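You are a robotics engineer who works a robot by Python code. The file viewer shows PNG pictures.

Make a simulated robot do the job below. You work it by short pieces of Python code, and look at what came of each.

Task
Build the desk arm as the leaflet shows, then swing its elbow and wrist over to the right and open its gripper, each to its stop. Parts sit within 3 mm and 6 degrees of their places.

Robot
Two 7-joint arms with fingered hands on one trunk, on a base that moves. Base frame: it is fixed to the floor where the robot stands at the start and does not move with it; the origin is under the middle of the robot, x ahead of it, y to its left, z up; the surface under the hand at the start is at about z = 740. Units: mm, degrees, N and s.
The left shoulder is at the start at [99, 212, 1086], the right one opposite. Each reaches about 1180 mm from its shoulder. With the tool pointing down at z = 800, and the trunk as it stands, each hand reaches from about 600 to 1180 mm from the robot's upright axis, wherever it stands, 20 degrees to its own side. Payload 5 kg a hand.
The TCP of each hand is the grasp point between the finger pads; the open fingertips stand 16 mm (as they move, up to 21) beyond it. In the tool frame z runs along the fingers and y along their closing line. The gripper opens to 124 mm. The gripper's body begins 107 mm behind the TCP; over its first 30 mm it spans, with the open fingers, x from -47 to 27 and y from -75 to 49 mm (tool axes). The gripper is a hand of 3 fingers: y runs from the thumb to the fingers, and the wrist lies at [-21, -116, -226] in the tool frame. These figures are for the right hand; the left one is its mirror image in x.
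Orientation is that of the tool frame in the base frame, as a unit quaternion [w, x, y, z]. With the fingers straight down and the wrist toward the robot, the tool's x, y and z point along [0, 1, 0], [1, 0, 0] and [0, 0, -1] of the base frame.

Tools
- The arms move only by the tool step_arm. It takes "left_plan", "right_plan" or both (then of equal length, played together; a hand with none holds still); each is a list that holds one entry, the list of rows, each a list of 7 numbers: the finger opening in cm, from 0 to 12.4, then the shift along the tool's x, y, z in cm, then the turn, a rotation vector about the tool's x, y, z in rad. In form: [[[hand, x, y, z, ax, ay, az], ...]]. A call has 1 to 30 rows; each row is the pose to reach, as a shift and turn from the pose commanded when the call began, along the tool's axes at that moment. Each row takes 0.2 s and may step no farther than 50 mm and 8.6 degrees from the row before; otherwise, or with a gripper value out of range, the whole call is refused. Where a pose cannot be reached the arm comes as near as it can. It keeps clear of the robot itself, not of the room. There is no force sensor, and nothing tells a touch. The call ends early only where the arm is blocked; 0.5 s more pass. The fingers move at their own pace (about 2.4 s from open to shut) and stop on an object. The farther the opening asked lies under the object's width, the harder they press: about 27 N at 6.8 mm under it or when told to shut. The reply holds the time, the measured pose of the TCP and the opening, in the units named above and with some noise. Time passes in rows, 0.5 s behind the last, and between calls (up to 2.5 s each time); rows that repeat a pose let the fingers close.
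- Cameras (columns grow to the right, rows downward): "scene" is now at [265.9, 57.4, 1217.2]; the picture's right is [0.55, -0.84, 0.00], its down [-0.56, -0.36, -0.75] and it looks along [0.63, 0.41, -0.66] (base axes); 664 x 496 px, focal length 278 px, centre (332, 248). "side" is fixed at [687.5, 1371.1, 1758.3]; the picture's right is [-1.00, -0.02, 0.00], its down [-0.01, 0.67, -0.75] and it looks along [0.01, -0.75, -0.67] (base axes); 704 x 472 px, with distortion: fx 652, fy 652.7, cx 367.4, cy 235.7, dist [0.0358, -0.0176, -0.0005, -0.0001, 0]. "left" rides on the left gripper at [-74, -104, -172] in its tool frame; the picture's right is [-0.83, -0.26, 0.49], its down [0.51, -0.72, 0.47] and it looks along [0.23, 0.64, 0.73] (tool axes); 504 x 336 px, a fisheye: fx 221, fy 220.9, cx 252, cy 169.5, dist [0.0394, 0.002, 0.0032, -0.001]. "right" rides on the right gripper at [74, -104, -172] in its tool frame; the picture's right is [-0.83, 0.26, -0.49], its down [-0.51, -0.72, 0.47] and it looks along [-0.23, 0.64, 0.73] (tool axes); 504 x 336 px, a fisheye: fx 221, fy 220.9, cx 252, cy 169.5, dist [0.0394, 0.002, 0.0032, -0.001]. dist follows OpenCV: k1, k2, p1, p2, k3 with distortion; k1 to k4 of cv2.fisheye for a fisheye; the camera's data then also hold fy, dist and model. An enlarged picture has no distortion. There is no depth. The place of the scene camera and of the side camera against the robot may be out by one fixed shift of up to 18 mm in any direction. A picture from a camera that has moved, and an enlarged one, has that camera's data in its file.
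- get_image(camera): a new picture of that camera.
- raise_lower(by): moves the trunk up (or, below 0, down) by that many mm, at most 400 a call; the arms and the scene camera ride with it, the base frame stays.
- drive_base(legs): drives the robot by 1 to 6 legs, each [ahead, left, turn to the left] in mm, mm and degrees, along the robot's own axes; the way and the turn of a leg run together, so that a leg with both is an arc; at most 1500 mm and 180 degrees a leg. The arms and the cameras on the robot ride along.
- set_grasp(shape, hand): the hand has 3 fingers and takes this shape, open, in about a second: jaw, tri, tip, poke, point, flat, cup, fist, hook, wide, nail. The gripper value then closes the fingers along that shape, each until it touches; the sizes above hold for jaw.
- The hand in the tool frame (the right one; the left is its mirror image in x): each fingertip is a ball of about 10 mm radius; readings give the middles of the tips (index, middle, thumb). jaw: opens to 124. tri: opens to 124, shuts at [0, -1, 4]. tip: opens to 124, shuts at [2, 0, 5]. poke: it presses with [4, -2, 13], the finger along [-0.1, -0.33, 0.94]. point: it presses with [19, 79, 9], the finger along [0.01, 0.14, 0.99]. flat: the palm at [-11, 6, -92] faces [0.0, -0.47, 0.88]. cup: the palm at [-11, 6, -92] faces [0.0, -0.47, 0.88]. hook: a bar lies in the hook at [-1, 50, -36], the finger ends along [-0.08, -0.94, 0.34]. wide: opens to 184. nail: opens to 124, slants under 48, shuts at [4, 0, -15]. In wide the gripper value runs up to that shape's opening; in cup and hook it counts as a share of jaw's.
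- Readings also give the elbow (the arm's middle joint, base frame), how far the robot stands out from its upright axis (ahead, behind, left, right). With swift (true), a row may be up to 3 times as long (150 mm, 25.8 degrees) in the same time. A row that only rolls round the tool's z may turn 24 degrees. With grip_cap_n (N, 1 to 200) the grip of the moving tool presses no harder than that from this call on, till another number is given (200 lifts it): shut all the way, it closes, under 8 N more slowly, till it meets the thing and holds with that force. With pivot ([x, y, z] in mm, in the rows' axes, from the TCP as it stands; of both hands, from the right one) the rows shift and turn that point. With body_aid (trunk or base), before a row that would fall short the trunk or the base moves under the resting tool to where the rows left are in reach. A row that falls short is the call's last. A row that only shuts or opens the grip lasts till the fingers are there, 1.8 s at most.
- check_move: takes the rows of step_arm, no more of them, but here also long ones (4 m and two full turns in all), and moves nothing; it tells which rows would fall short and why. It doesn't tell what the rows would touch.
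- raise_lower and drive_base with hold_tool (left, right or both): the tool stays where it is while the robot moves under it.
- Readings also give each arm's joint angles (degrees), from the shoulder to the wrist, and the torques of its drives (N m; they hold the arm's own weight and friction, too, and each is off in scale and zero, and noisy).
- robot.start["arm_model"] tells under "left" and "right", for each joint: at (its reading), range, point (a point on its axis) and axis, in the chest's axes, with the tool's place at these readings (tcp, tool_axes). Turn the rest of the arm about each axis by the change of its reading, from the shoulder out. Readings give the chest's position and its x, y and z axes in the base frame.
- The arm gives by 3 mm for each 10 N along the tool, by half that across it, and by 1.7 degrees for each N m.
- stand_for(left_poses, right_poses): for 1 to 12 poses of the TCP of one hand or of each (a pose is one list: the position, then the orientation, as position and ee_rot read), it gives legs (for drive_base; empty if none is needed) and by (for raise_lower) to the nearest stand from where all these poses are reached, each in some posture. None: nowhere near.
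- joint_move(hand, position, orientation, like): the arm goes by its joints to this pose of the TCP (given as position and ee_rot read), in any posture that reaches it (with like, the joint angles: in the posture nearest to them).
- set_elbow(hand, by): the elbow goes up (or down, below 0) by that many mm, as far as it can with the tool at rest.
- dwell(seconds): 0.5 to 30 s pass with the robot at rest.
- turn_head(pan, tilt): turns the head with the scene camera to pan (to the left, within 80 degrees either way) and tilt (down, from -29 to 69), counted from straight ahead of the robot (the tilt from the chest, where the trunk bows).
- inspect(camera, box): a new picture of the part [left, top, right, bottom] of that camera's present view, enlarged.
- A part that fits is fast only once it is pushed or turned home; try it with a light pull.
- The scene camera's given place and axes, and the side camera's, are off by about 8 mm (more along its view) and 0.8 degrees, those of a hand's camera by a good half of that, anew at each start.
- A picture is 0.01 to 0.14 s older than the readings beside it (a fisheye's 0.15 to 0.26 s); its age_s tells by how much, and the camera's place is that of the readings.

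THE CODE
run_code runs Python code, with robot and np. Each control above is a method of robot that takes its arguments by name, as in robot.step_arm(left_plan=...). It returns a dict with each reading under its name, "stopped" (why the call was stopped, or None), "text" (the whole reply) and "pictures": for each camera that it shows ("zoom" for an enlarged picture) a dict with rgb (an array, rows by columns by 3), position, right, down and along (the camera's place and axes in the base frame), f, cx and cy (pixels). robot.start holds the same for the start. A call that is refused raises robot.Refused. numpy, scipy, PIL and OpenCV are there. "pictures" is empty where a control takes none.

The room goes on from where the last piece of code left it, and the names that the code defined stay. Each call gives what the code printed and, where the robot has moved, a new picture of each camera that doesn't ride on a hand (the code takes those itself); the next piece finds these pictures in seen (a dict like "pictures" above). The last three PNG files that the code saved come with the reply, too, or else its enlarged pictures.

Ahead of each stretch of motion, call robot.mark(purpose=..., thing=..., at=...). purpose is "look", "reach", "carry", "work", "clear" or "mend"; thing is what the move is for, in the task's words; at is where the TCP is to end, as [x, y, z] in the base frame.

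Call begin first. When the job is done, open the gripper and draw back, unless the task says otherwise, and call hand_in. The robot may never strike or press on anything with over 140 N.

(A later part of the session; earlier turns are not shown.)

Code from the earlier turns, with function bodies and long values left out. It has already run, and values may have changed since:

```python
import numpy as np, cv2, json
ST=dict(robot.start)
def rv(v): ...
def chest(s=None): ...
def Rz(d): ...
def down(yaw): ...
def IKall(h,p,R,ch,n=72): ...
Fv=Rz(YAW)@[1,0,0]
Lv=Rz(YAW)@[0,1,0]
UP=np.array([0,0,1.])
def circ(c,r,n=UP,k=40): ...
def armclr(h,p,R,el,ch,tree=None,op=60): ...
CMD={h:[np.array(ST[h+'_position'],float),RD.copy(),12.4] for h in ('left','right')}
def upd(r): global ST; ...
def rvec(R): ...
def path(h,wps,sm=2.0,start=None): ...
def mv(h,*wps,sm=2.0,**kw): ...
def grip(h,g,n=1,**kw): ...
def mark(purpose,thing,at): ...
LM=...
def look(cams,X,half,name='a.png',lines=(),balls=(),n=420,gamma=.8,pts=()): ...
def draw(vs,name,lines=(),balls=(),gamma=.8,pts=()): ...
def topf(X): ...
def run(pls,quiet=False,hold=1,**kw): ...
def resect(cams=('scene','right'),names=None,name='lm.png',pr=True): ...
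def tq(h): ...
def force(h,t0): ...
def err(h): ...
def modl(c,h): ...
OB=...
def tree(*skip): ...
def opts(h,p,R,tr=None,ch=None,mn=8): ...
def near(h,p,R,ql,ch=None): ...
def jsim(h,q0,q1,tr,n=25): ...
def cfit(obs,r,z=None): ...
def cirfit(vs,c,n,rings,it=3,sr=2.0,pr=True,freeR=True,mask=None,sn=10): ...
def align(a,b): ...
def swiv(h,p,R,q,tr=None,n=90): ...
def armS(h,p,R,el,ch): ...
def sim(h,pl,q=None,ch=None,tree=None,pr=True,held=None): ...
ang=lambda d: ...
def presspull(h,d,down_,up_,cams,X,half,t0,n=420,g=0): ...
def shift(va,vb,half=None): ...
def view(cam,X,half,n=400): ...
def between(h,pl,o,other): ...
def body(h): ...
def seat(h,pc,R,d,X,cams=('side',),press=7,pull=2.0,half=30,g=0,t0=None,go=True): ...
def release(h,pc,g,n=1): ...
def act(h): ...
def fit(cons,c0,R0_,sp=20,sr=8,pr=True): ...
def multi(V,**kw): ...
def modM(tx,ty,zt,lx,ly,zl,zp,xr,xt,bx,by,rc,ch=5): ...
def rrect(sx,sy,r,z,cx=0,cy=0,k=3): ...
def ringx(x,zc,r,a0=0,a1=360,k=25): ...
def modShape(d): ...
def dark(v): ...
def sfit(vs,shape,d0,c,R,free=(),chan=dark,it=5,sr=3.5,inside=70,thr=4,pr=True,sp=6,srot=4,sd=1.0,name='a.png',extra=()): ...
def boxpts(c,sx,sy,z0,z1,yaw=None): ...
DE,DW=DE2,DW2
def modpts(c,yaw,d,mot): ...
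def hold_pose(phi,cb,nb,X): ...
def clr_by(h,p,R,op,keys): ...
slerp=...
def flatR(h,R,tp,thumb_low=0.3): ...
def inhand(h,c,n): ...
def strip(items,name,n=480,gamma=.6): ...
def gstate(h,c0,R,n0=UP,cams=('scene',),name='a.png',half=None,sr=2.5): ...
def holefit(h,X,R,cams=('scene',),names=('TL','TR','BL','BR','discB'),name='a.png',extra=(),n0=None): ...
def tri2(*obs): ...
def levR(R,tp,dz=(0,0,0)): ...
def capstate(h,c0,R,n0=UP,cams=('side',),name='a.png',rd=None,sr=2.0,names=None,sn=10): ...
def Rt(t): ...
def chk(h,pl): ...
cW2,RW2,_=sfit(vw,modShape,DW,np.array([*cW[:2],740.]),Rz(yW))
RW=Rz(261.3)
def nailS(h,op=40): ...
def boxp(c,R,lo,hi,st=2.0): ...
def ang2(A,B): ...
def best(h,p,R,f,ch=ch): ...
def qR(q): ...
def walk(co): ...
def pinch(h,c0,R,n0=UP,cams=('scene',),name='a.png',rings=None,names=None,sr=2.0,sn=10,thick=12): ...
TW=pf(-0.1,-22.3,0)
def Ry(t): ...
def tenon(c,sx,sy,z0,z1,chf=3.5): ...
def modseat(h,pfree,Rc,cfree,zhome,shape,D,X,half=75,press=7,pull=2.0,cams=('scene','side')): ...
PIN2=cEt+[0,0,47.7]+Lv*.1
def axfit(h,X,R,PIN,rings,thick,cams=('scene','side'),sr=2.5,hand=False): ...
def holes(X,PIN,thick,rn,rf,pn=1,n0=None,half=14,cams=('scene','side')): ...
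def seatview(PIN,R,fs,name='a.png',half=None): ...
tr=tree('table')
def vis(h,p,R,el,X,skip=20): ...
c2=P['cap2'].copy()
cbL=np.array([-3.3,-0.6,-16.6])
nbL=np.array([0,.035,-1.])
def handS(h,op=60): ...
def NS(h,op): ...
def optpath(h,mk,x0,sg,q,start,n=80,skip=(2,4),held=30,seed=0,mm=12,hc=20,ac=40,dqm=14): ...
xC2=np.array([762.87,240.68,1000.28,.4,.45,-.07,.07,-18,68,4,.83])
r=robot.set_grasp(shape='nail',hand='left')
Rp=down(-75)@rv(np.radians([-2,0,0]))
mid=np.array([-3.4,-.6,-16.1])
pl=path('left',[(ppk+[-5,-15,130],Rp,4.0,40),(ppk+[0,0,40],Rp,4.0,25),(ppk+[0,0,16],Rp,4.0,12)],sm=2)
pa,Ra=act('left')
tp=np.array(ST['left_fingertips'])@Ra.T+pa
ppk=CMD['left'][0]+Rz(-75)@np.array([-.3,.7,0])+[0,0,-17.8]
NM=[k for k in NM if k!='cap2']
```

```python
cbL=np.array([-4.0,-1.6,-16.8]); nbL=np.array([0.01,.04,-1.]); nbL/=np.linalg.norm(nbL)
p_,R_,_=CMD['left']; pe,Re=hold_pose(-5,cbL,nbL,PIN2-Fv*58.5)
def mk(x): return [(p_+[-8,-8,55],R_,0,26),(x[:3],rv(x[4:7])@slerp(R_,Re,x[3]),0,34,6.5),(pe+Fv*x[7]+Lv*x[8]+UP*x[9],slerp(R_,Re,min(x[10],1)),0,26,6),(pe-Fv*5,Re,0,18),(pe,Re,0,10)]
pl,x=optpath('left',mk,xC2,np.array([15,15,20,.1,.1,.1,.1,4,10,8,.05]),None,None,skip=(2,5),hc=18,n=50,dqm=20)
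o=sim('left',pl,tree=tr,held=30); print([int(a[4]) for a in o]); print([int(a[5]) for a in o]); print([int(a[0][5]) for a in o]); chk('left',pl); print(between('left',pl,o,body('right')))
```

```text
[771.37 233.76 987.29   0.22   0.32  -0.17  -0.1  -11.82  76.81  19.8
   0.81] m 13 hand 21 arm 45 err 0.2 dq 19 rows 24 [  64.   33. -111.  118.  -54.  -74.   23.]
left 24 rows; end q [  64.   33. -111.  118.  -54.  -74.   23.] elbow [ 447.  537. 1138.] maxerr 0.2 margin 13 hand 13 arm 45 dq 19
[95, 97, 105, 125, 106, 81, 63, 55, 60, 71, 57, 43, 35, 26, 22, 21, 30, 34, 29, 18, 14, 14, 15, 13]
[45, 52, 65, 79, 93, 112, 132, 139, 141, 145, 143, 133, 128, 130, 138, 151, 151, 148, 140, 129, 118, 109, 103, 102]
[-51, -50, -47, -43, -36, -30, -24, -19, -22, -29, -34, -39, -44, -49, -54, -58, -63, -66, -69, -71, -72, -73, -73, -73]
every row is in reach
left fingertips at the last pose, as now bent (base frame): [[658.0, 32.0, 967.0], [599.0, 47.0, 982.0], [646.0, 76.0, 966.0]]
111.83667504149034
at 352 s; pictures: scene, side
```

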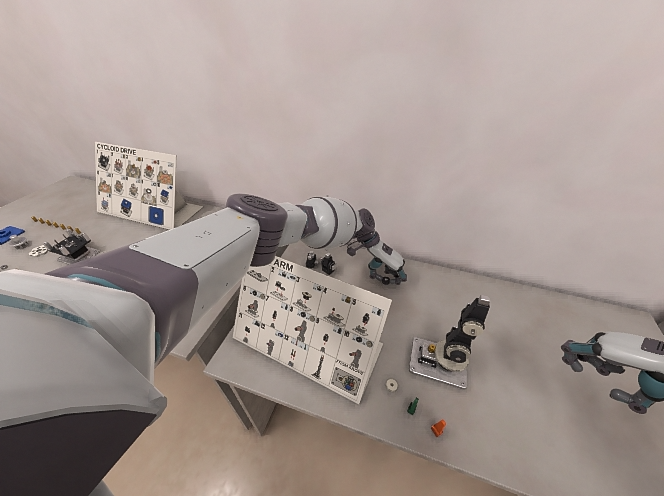

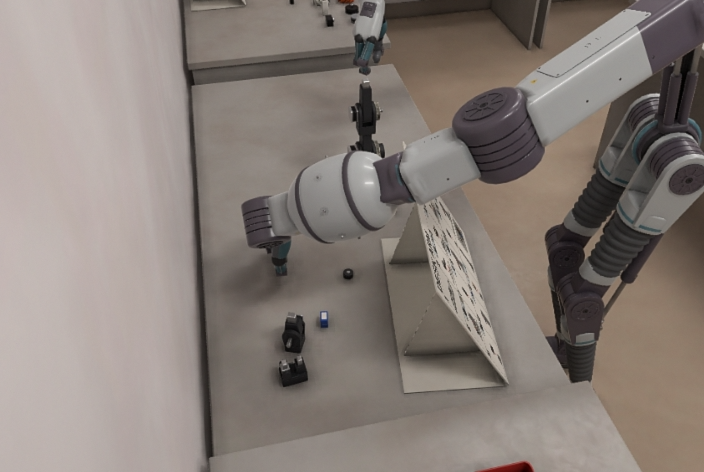

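```python
run({'left':pl})
assert ST['left_gripper_width']>20
c,n,vl=axfit('left',PIN2-Fv*58.5,15,PIN2,[(4.4,0,-1),(14.3,-.6,1)],13.0,sr=3,cams=('scene','side','right'))
```

```text
left t 357.7 cmd [667.74  55.57 971.15] err(f,l,z) [-1.05 -1.16 -0.77] rot [0.1 0.  0.2] w 23.2 
  q [  62.   34. -109.  118.  -55.  -73.   22.] el [ 438.  538. 1130.] tips [[-5.3, 21.0, -13.9], [13.0, -3.5, -69.4], [-3.0, -25.3, -16.8]]
circle [651.26  52.39 969.  ] plate [-58.68 -23.21 969.  ] normal(f,l,z) [-0.998, 0.042, 0.043] r [ 5.36 14.81] inliers 47 / 52 sd [0.08 0.16 0.14 0.49 0.58]
near [-58.58  -1.01   2.2 ] far [-45.6   -1.56   1.65]
at 358 s; pictures: scene, side, lm.png, a.png
```

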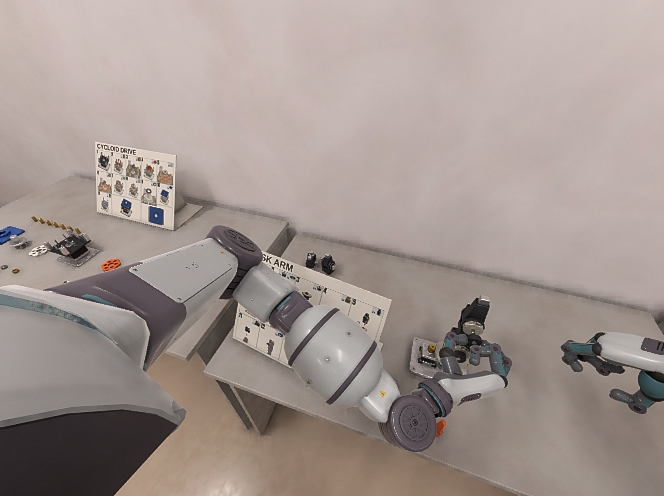

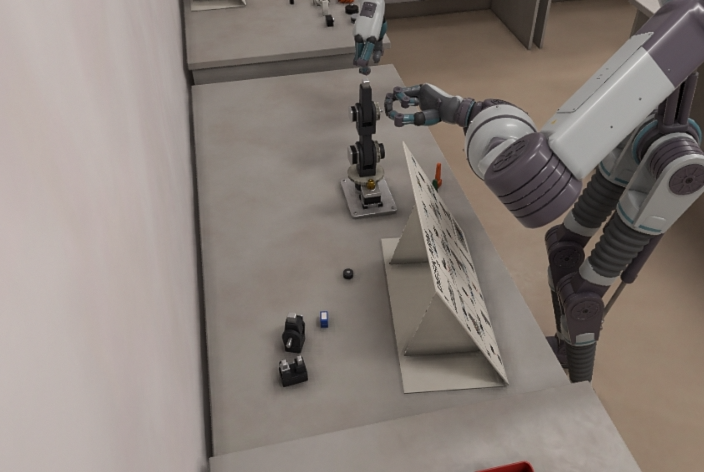

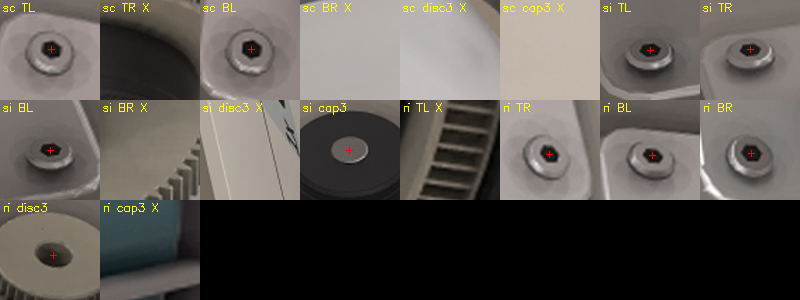

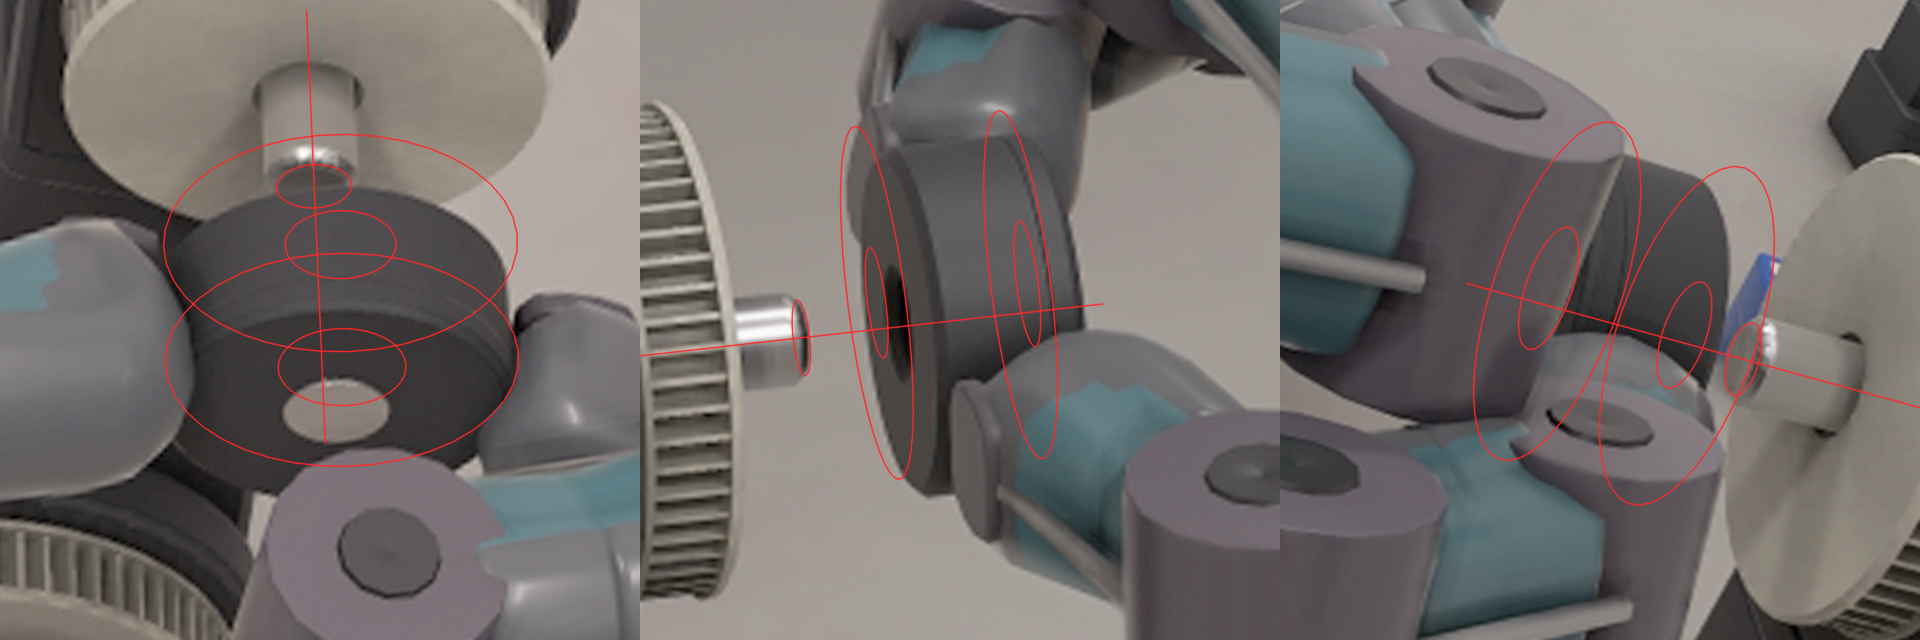

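```python
def init2(vl,near,far,thick):
    v2=dict(vl[1]); v2['position']=np.array(v2['position'])-thick*Fv
    X,e=tri2((vl[0],*near),(v2,*far)); print('init',e[0]); return X
def capfit(X,PIN,R,thick=13.0,n0=None):
    n0=-Fv if n0 is None else n0
    vl=[view('scene',X,R+8,700),view('side',X-thick*.6*n0,R+8,700)]
    def msk(v,Y):
        d=(Y-X)@n0
        return (d>-thick/2)!=(v is vl[0])
    c,n,L=cirfit(vl,X,n0,[(R*.295,0,-1),(R-.8,-.6,1),(4.9,-thick,1),(R-.8,-thick,1)],sr=1.2,it=4,sn=3,mask=msk)
    print('near',topf(c)-topf(PIN),'far',topf(c-thick*n)-topf(PIN))
    draw(vl,'a.png',L+[np.array([PIN-Fv*20,PIN-Fv*70]),circ(PIN-Fv*38.7,3.2,Fv)],gamma=.6); return c,n
X=init2(vl,(336,411),(257,322),13.0); print(topf(X)-topf(PIN2))
c,n=capfit(X,PIN2,15)
```

```text
init [-0.2   0.17 -0.2 ]
[-60.67  -1.59  -0.78]
circle [649.34  51.35 965.52] plate [-60.8  -23.76 965.52] normal(f,l,z) [-1.0, 0.024, 0.016] r [ 4.45 14.18  5.53 13.73] inliers 129 / 132 sd [0.03 0.04 0.07 0.31 0.35]
near [-60.7   -1.56  -1.28] far [-47.71  -1.87  -1.49]
at 358 s; pictures: a.png
```

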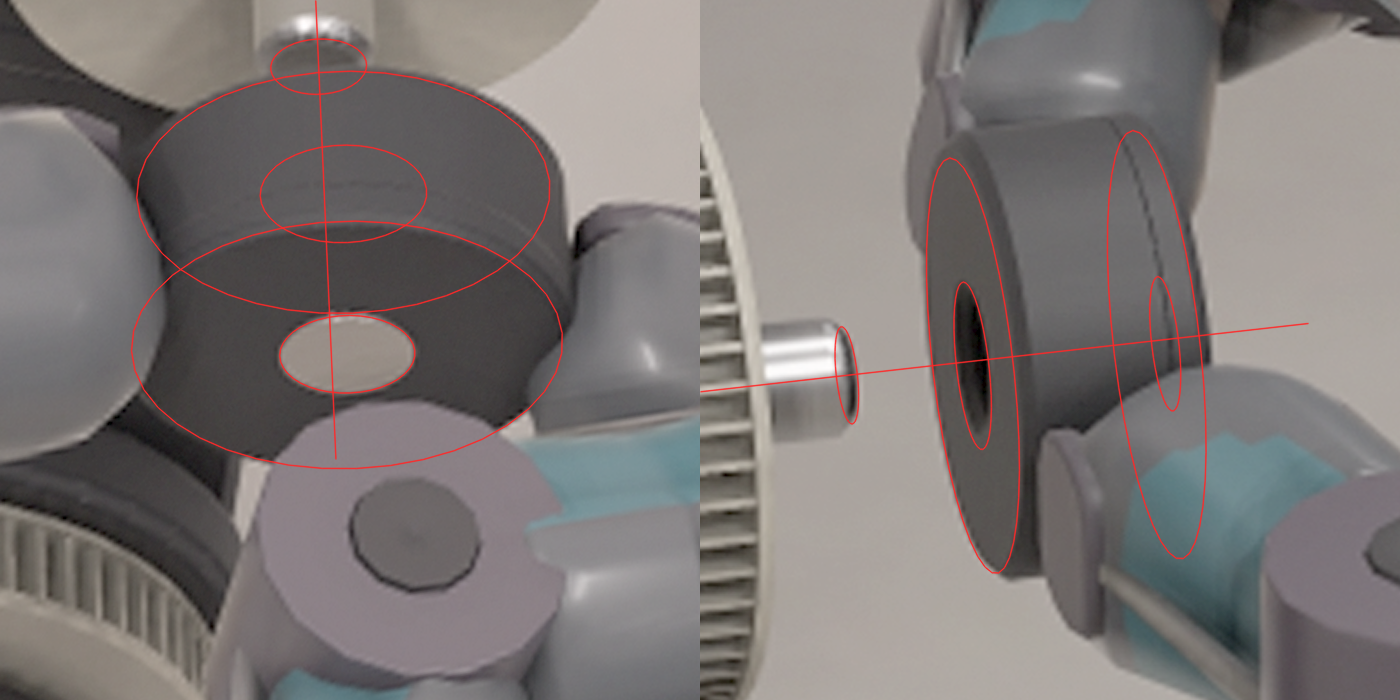

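```python
def toaxle(h,c,n,PIN,thick):
    """hand pose with the part's far hole on the axle's line, at its present distance"""
    p2,R2,_=CMD[h]; far=c-thick*n; Dm=rv(rvec(align(n,-Fv))*.8); d=far-PIN; tgt=PIN+Fv*(d@Fv)
    return tgt+Dm@(p2-far),Dm@R2,d@Fv-thick
pc,Rc,fn=toaxle('left',c,n,PIN2,13.1); t0=tq('left'); print(fn)
mv('left',(pc+Fv*4,Rc,0,3),(pc+Fv*(-45-fn),Rc,0,3),sm=1.2)
print(force('left',t0))
vl=[view(c_,PIN2-Fv*42,26,700) for c_ in ('scene','side')]
draw(vl,'a.png',[circ(PIN2-Fv*45,4.4,Fv),circ(PIN2-Fv*44.4,14.3,Fv),circ(PIN2-Fv*29,21,Fv)],gamma=.6)
```

```text
-60.70549410035366
left t 359.4 cmd [682.43  61.27 972.72] err(f,l,z) [-0.72  0.15 -1.  ] rot [-0.3  0.1  0.1] w 23.5 
  q [  63.   34. -108.  116.  -55.  -72.   23.] el [ 438.  543. 1131.] tips [[-5.0, 20.5, -15.1], [13.0, -3.5, -69.4], [-3.0, -25.3, -16.8]]
[1.01 1.7  0.35]
at 359 s; pictures: scene, side, a.png
```

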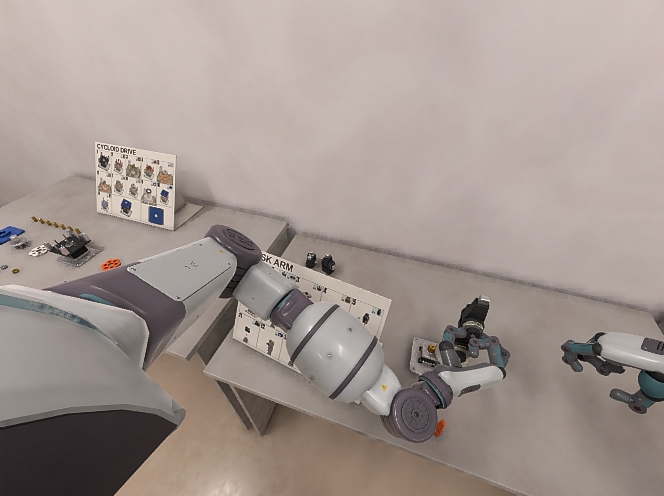

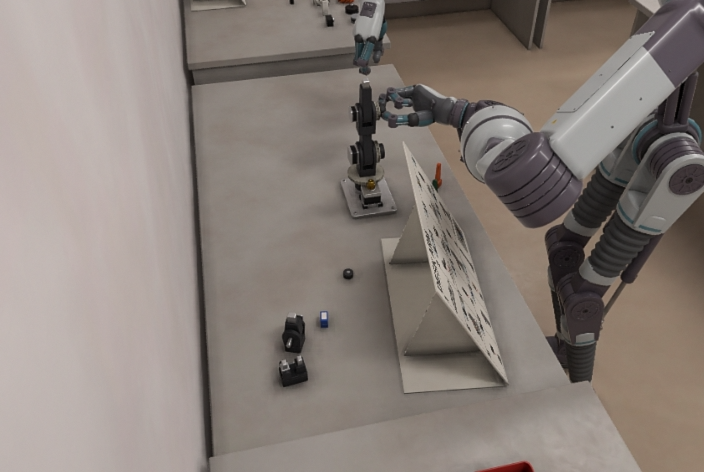

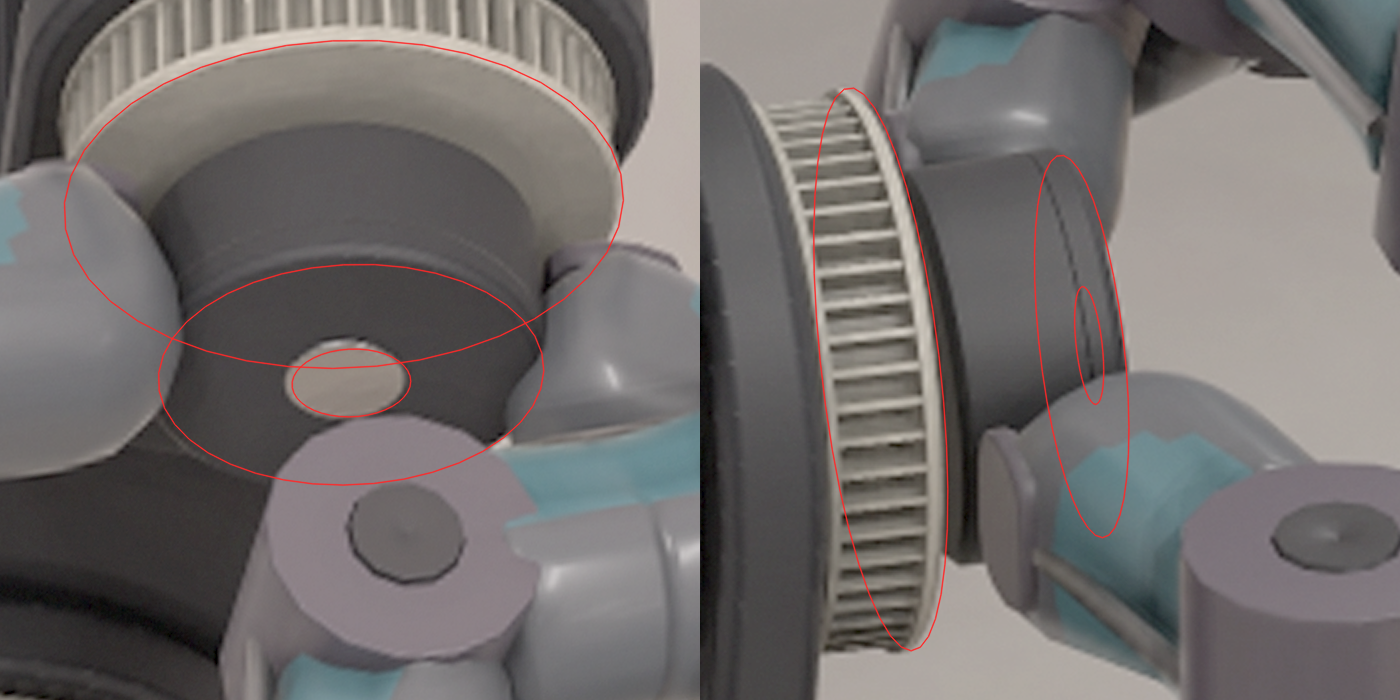

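```python
pcon=CMD['left'][0]+Fv*2.2-Lv*.2
mark('work','middle cap',pcon)
def capseat(h,pcon,Rc,PIN,R,press=5.5,pull=2.3,cap=12):
    mv(h,(pcon+Fv*press,Rc,0,2.5),sm=1,quiet=True,grip_cap_n=cap); print('press',err(h),force(h,t0),ST[h+'_gripper_width'])
    va=[view(c_,PIN-Fv*38,R+11,480) for c_ in ('scene','side')]
    mv(h,(pcon-Fv*pull,Rc,0,3),sm=1,quiet=True); print('pull',err(h),force(h,t0),ST[h+'_gripper_width'])
    vb=[view(c_,PIN-Fv*38,R+11,480) for c_ in ('scene','side')]
    draw([va[0],vb[0],va[1],vb[1]],'a.png',[circ(PIN-Fv*42.55,R*.295,Fv),circ(PIN-Fv*42,R-.7,Fv),circ(PIN-Fv*29,{15:21,11:15}[R],Fv)],gamma=.6)
capseat('left',pcon,Rc,PIN2,15)
```

```text
press [-2.29 -0.93 -1.05] [8.5  0.16 2.02] 23.2
pull [ 1.47 -0.61 -0.98] [-3.17  3.23  2.77] 22.6
at 362 s; pictures: scene, side, a.png
```

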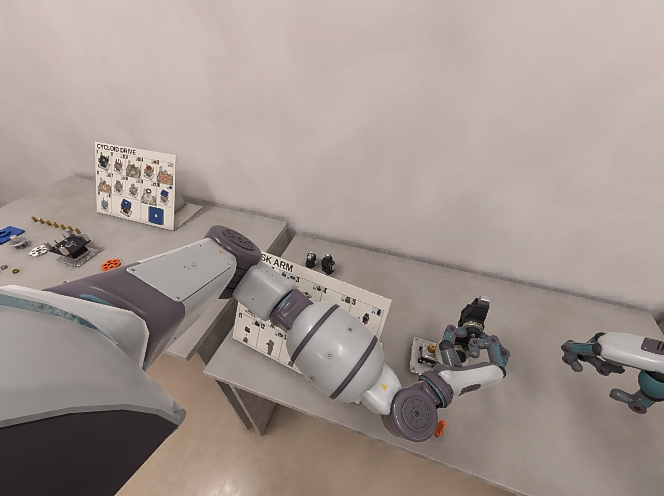

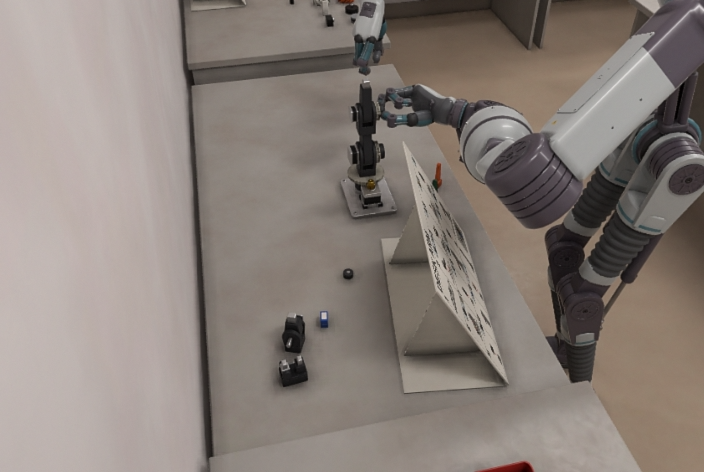

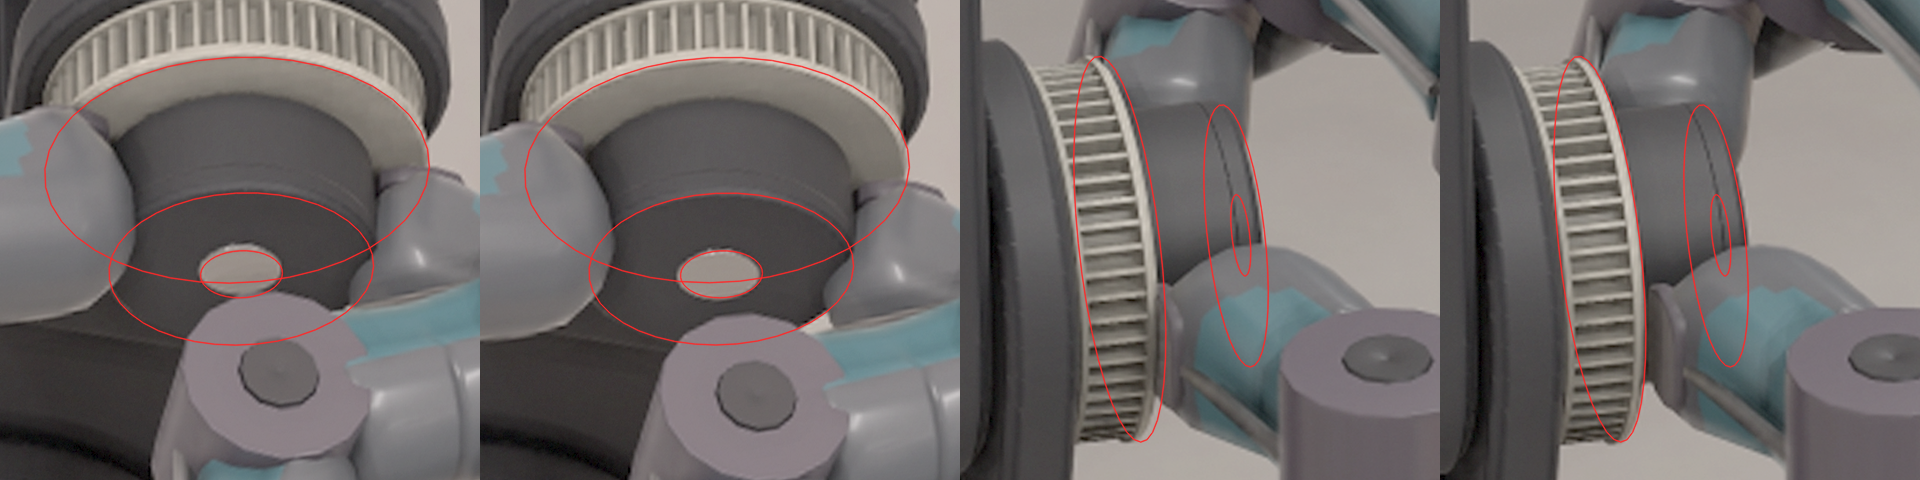

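```python
OB['disc2']=np.vstack([circ(PIN2-Fv*f_,r_,Fv,30) for f_,r_ in ((21,21),(29,21),(36,15),(42,15),(42,7))]); tr=tree('table'); trW=tree('table','wr')
FORCE={}
for nm,yaw,xo,z in (('a',81.3,6,49),('b',-8.7,0,16),('g',-8.7,0,44)):
    R=down(yaw); p=cW2+RW@np.array([xo,0,z])-R@np.array([3.4,0,4.3]); Q,EL,mg=IKall('left',p,R,chest(),48)
    print(nm,p)
    for q,e,m in zip(Q,EL,mg):
        if q[5]<0 and m>5 and q[1]<90 and q[2]<-85: print('  ',q.round().astype(int).tolist(),e.round().astype(int).tolist(),int(m),[int(a) for a in armclr('left',p,R,e,chest(),trW,60)])
vw=[view(c_,cW2+[0,0,45],52,900) for c_ in ('scene','side')]
def bx(c,R,lo,hi):
    X=[[lo[0],hi[0]],[lo[1],hi[1]],[lo[2],hi[2]]]; L=[]
    for a in range(3):
        for i in (0,1):
            for j in (0,1):
                p0=[0]*3;p1=[0]*3;b,d=[k for k in range(3) if k!=a]
                p0[a]=X[a][0];p1[a]=X[a][1];p0[b]=p1[b]=X[b][i];p0[d]=p1[d]=X[d][j]; L.append(np.array([p0,p1])@R.T+c)
    return L
draw(vw,'a.png',bx(cW2,RW,(31.9,-10.3,32),(32,10.3,52.6))+bx(cW2,RW,(-11,-11,74),(11,11,74.1))+bx(cW2,RW,(-6.5,-8,87.9),(6.5,8,88))+[circ(cW2+RW@np.array([-38.7,0,42.1]),3.2,RW[:,0])],gamma=.6)
```

```text
a [839.22 548.49 792.38]
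   [73, 43, -94, 70, 45, -81, 122] [442, 603, 1218] 33 [11, 27]
   [78, 43, -105, 70, 50, -78, 125] [456, 600, 1245] 37 [11, 39]
   [84, 41, -114, 70, 56, -74, 128] [471, 592, 1271] 32 [11, 50]
   [88, 39, -124, 70, 61, -70, 130] [486, 581, 1295] 23 [11, 61]
   [92, 37, -132, 70, 66, -66, 133] [501, 566, 1318] 14 [11, 71]
   [96, 34, -141, 70, 71, -62, 134] [515, 548, 1338] 6 [11, 80]
b [836.25 551.57 759.38]
   [64, 56, -88, 72, 65, -24, 21] [354, 676, 1212] 59 [28, -20]
   [71, 56, -100, 72, 66, -20, 26] [371, 675, 1238] 47 [28, -11]
   [78, 54, -112, 72, 66, -16, 32] [390, 670, 1263] 35 [28, -2]
   [85, 52, -123, 72, 65, -12, 40] [408, 661, 1287] 23 [28, 6]
   [90, 50, -133, 72, 58, -8, 53] [428, 649, 1308] 13 [28, 15]
g [836.25 551.57 787.38]
   [66, 58, -88, 75, 65, -26, 22] [349, 686, 1227] 59 [41, 2]
   [74, 57, -101, 75, 66, -22, 27] [366, 684, 1255] 46 [41, 11]
   [81, 56, -113, 75, 67, -18, 32] [384, 679, 1282] 33 [41, 21]
   [88, 54, -125, 75, 65, -13, 40] [403, 670, 1307] 22 [41, 29]
   [94, 51, -135, 75, 60, -9, 51] [423, 657, 1330] 11 [41, 36]
at 362 s; pictures: a.png
```

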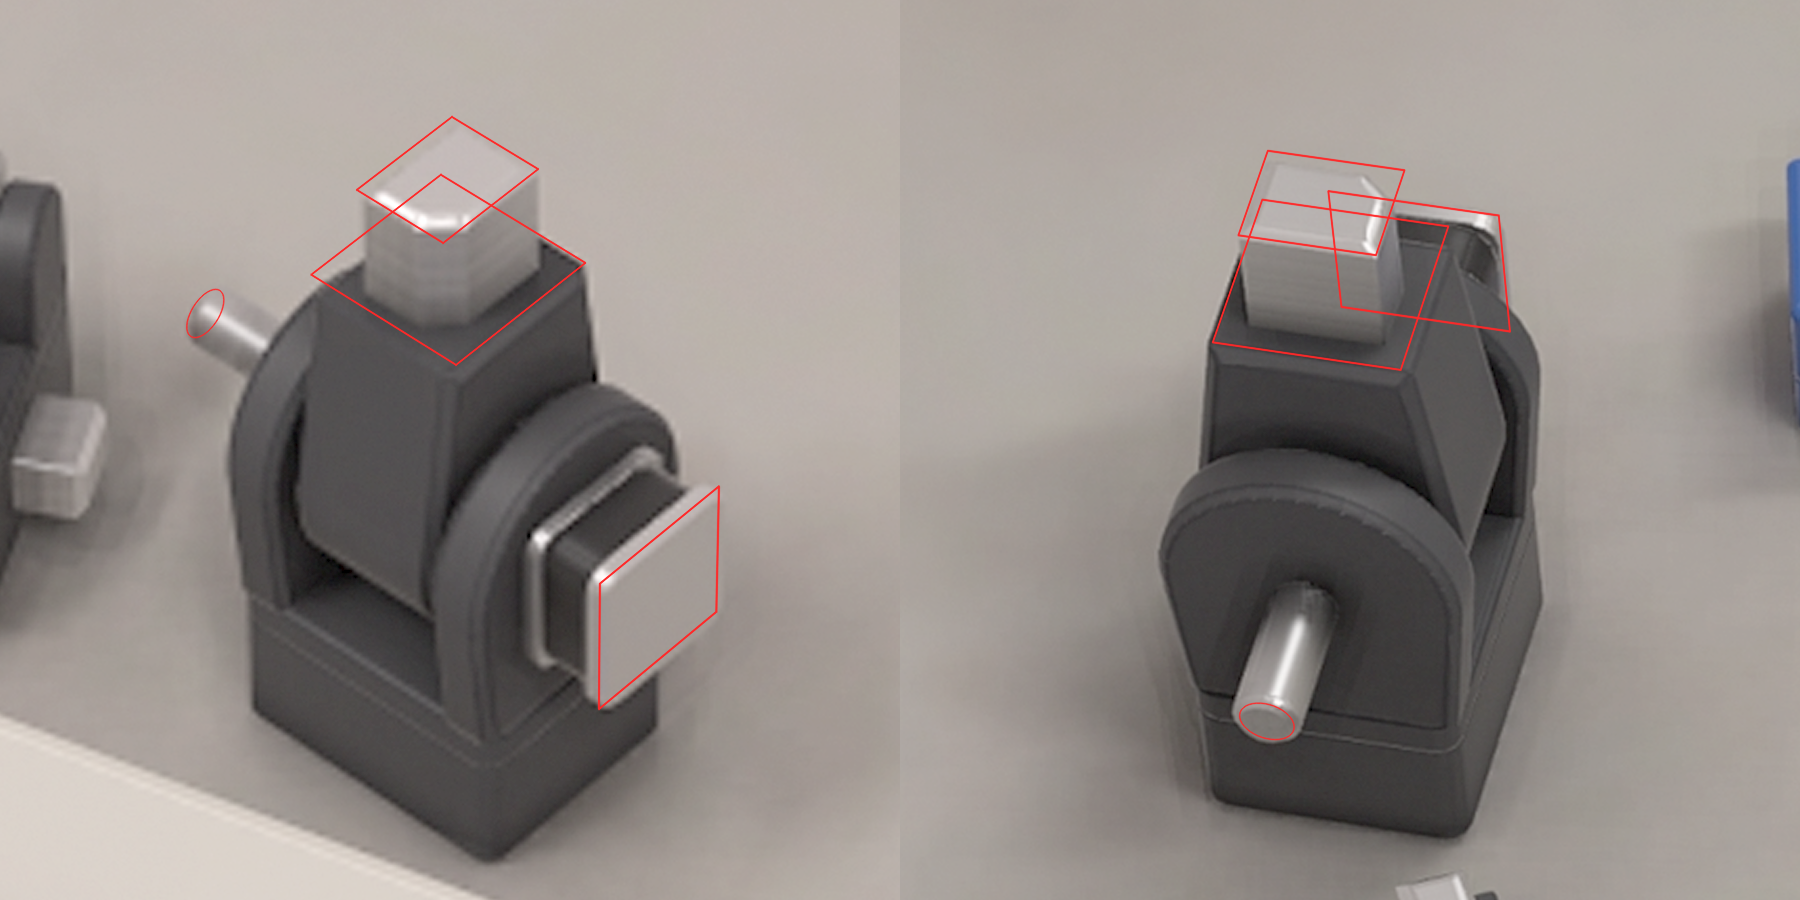

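```python
RgW=down(81.3); pgW=cW2+RW@np.array([6,0,49])-RgW@np.array([3.5,0,4.3])
p0_=pcon.copy(); st=[p0_-Fv*1,Rc,3.8]; ph=pgW+[0,-15,110]
def mk(x): return [(p0_-Fv*20,Rc,3.8,12),(p0_+Fv*x[7]+Lv*x[8]+UP*x[9],slerp(Rc,RgW,x[10]),3.8,28),(x[:3],rv(x[4:7])@slerp(Rc,RgW,x[3]),3.8,42,8),(ph,RgW,3.8,40,8)]
print(ang2(Rc,RgW))
pl,x=optpath('left',mk,[750,230,1040,.55,0,0,0,-35,70,25,.15],np.array([15,20,20,.08,.12,.12,.12,5,10,10,.05]),None,st,skip=(5,0),hc=22,n=90,dqm=14)
o=sim('left',pl,tree=tr,held=38); print([int(a[4]) for a in o]); print([int(a[5]) for a in o]); print([int(a[0][5]) for a in o]); chk('left',pl)
```

```text
161.60428107099924
[ 799.93  292.07 1107.08    0.48   -0.07   -0.27   -0.57  -26.73   77.33
   29.85    0.1 ] m 12 hand 23 arm 43 err 0.2 dq 8 rows 27 [  52.   40.  -47.   81.   20. -103.  102.]
left 27 rows; end q [  52.   40.  -47.   81.   20. -103.  102.] elbow [ 391.  591. 1123.] maxerr 0.2 margin 12 hand 2 arm 43 dq 8
[1, 3, 3, 6, 18, 31, 25, 23, 22, 43, 52, 42, 43, 46, 51, 58, 58, 59, 63, 72, 85, 100, 119, 109, 91, 80, 76]
[96, 100, 108, 118, 128, 132, 131, 126, 117, 101, 87, 79, 74, 70, 65, 61, 59, 60, 60, 56, 53, 48, 45, 43, 44, 43, 43]
[-72, -72, -74, -77, -81, -83, -82, -81, -79, -78, -76, -75, -77, -81, -86, -89, -93, -95, -97, -99, -100, -101, -102, -102, -103, -103, -103]
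every row is in reach
left fingertips at the last pose, as now bent (base frame): [[847.0, 553.0, 917.0], [826.0, 533.0, 972.0], [838.0, 510.0, 918.0]]
at 362 s; pictures: scene, side
```

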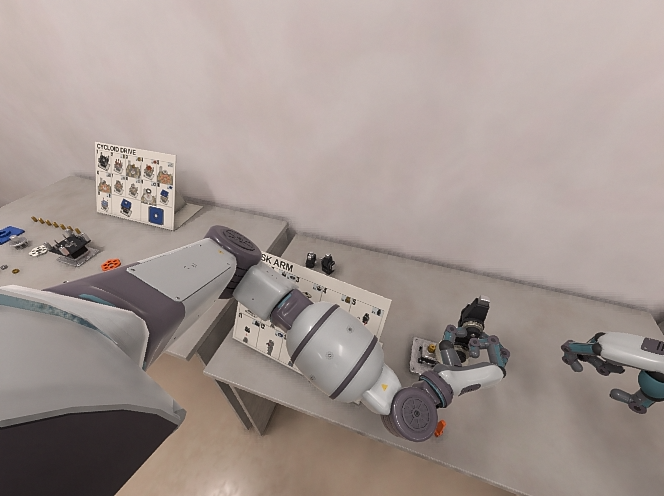

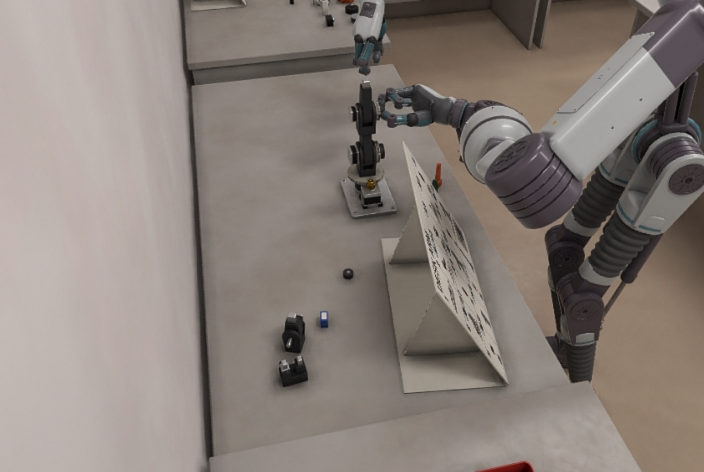

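```python
mark('clear','middle cap',pl[8][0])
run({'left':[(p0_-Fv*1,Rc,3.8)]*2+pl[:14]},hold=0,quiet=True)
o=sim('left',pl[14:],tree=tr,held=38); assert min(a[5] for a in o)>28
mark('reach','wrist module',pgW)
run({'left':pl[14:]},hold=0,quiet=True); print(np.round(ST['left_joint angles']),ST['left_elbow'])
r=robot.set_elbow(hand='left',by=float(1335-ST['left_elbow'][2])); upd(r); print(r['stopped'],np.round(ST['left_joint angles']),ST['left_elbow'])
r=robot.set_grasp(shape='jaw',hand='left'); upd(r); CMD['left'][2]=12.4
pl=path('left',[(pgW+[0,-3,62],RgW,6.2,14)],sm=2); o=sim('left',pl+path('left',[(pgW,RgW,6.2,20)],start=list(pl[-1])),tree=tree('table','wr'),held=62)
assert min(a[5] for a in o)>25
run({'left':pl})
resect(('scene','side','left'),names=NM,pr=False)
pa,Ra=act('left'); tp=np.array(ST['left_fingertips'])@Ra.T+pa; print(pa-CMD['left'][0],(tp-cW2)@RW)
vs=look(['scene','side','left'],cW2+[0,0,80],70,n=640,balls=tp,gamma=.6)
```

```text
left 13 rows; end q [  53.   41.  -47.   81.   20. -103.  103.] elbow [ 392.  592. 1125.] maxerr 0.1 margin 12 hand 52 arm 44 dq 5
[  52.   40.  -47.   81.   20. -103.  102.] [390.0, 592.1, 1121.5]
None [  94.   45. -117.   81.   60.  -81.  128.] [462.5, 617.0, 1336.4]
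left 12 rows; end q [  85.   41. -118.   70.   58.  -73.  129.] elbow [ 476.  587. 1280.] maxerr 0.2 margin 29 hand 1 arm 55 dq 2
left t 374.3 cmd [839.32 545.47 854.38] err(f,l,z) [-0.15  1.12 -0.61] rot [ 0.1 -0.   0. ] w 60.9 
  q [  90.   44. -118.   76.   59.  -77.  128.] el [ 466.  609. 1314.] tips [[-7.1, 39.4, 4.6], [16.3, 39.4, 4.7], [-0.1, -41.3, 3.8]]
left no landmarks
[-0.91  1.67 -0.44] [[-31.95   9.87 110.29]
 [-31.93 -13.53 110.2 ]
 [ 48.75   2.94 111.02]]
at 374 s; pictures: scene, side, lm.png, a.png
```

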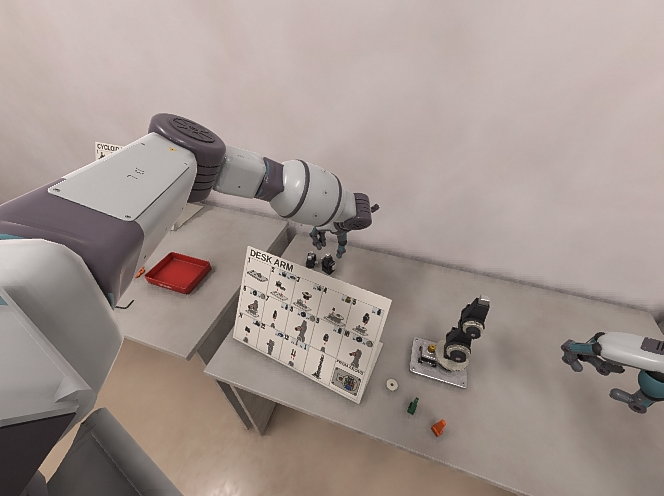

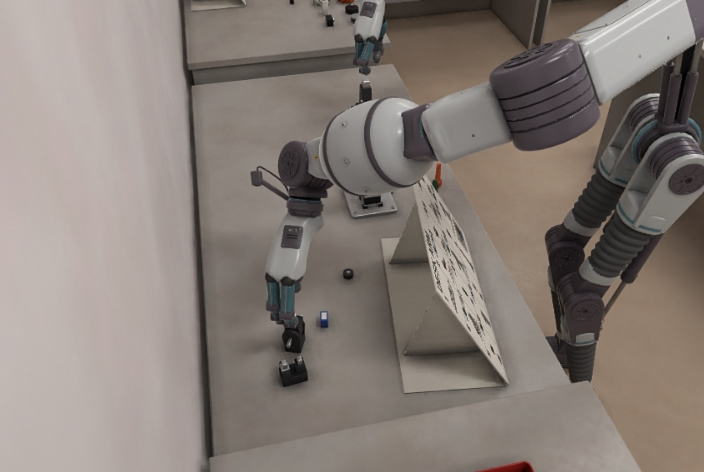

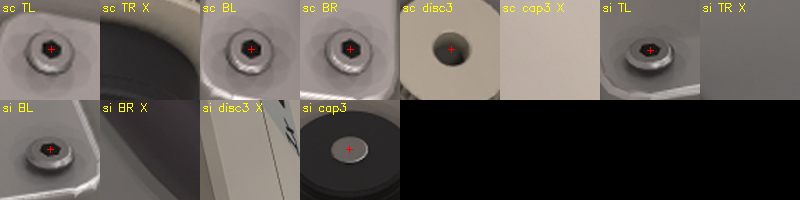

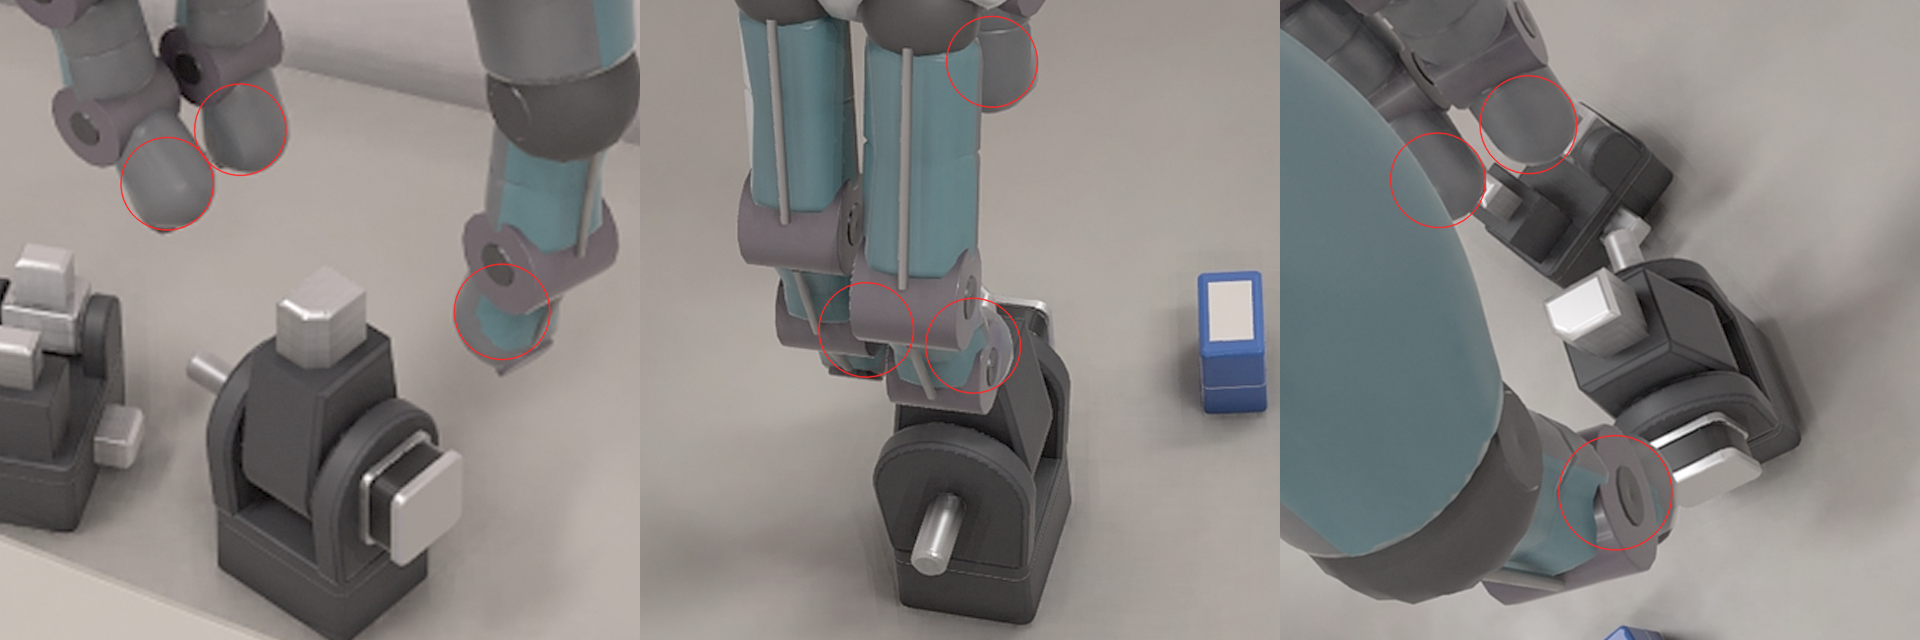

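```python
pg=CMD['left'][0]+RW@np.array([-2.4,1.2,-60.3])
mv('left',(pg+[0,0,30],RgW,6.2,16),(pg,RgW,6.2,9),sm=1.5,hold=0,quiet=True); print(err('left'))
grip('left',0,n=1,hold=1,grip_cap_n=200)
vs=look(['scene','side'],cW2+[0,0,50],55,n=800,gamma=.6,name='b.png')
assert 40<ST['left_gripper_width']<54
mark('carry','wrist module',TW+[0,0,1090])
mv('left',(pg+[0,0,25],RgW,0,9),sm=1.5)
vw=[view(c_,cW2+[0,0,68],62,800) for c_ in ('scene','side')]
cW3,RW3,_=sfit(vw,modShape,DW,cW2+[0,0,25],RW)
```

```text
[ 0.37  1.02 -1.1 ]
left t 377.4 cmd [840.87 547.66 794.08] err(f,l,z) [ 0.34  1.33 -1.6 ] rot [-0.1 -0.1  0.1] w 46.9 
  q [  85.   41. -118.   70.   58.  -73.  129.] el [ 478.  586. 1280.] tips [[-8.1, 32.0, 4.6], [16.1, 34.7, 4.2], [-0.6, -34.1, 2.6]]
left t 378.7 cmd [840.87 547.66 819.08] err(f,l,z) [0.25 1.28 0.91] rot [-0.1 -0.1  0. ] w 45.6 
  q [  87.   42. -117.   73.   58.  -75.  128.] el [ 474.  596. 1294.] tips [[-7.8, 32.4, 5.3], [15.6, 33.6, 3.9], [-0.6, -34.1, 2.6]]
sfit [837.81 554.99 765.11] plate [243.65 419.52 765.11] rot(f,l,z) ('yaw', np.float64(-99.60672994793903), array([-0.  ,  0.01,  1.  ])) inl 107 / 110 {} sd [0.09 0.11 0.1  0.24 0.23 0.3 ]
at 379 s; pictures: scene, side, b.png, a.png
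```

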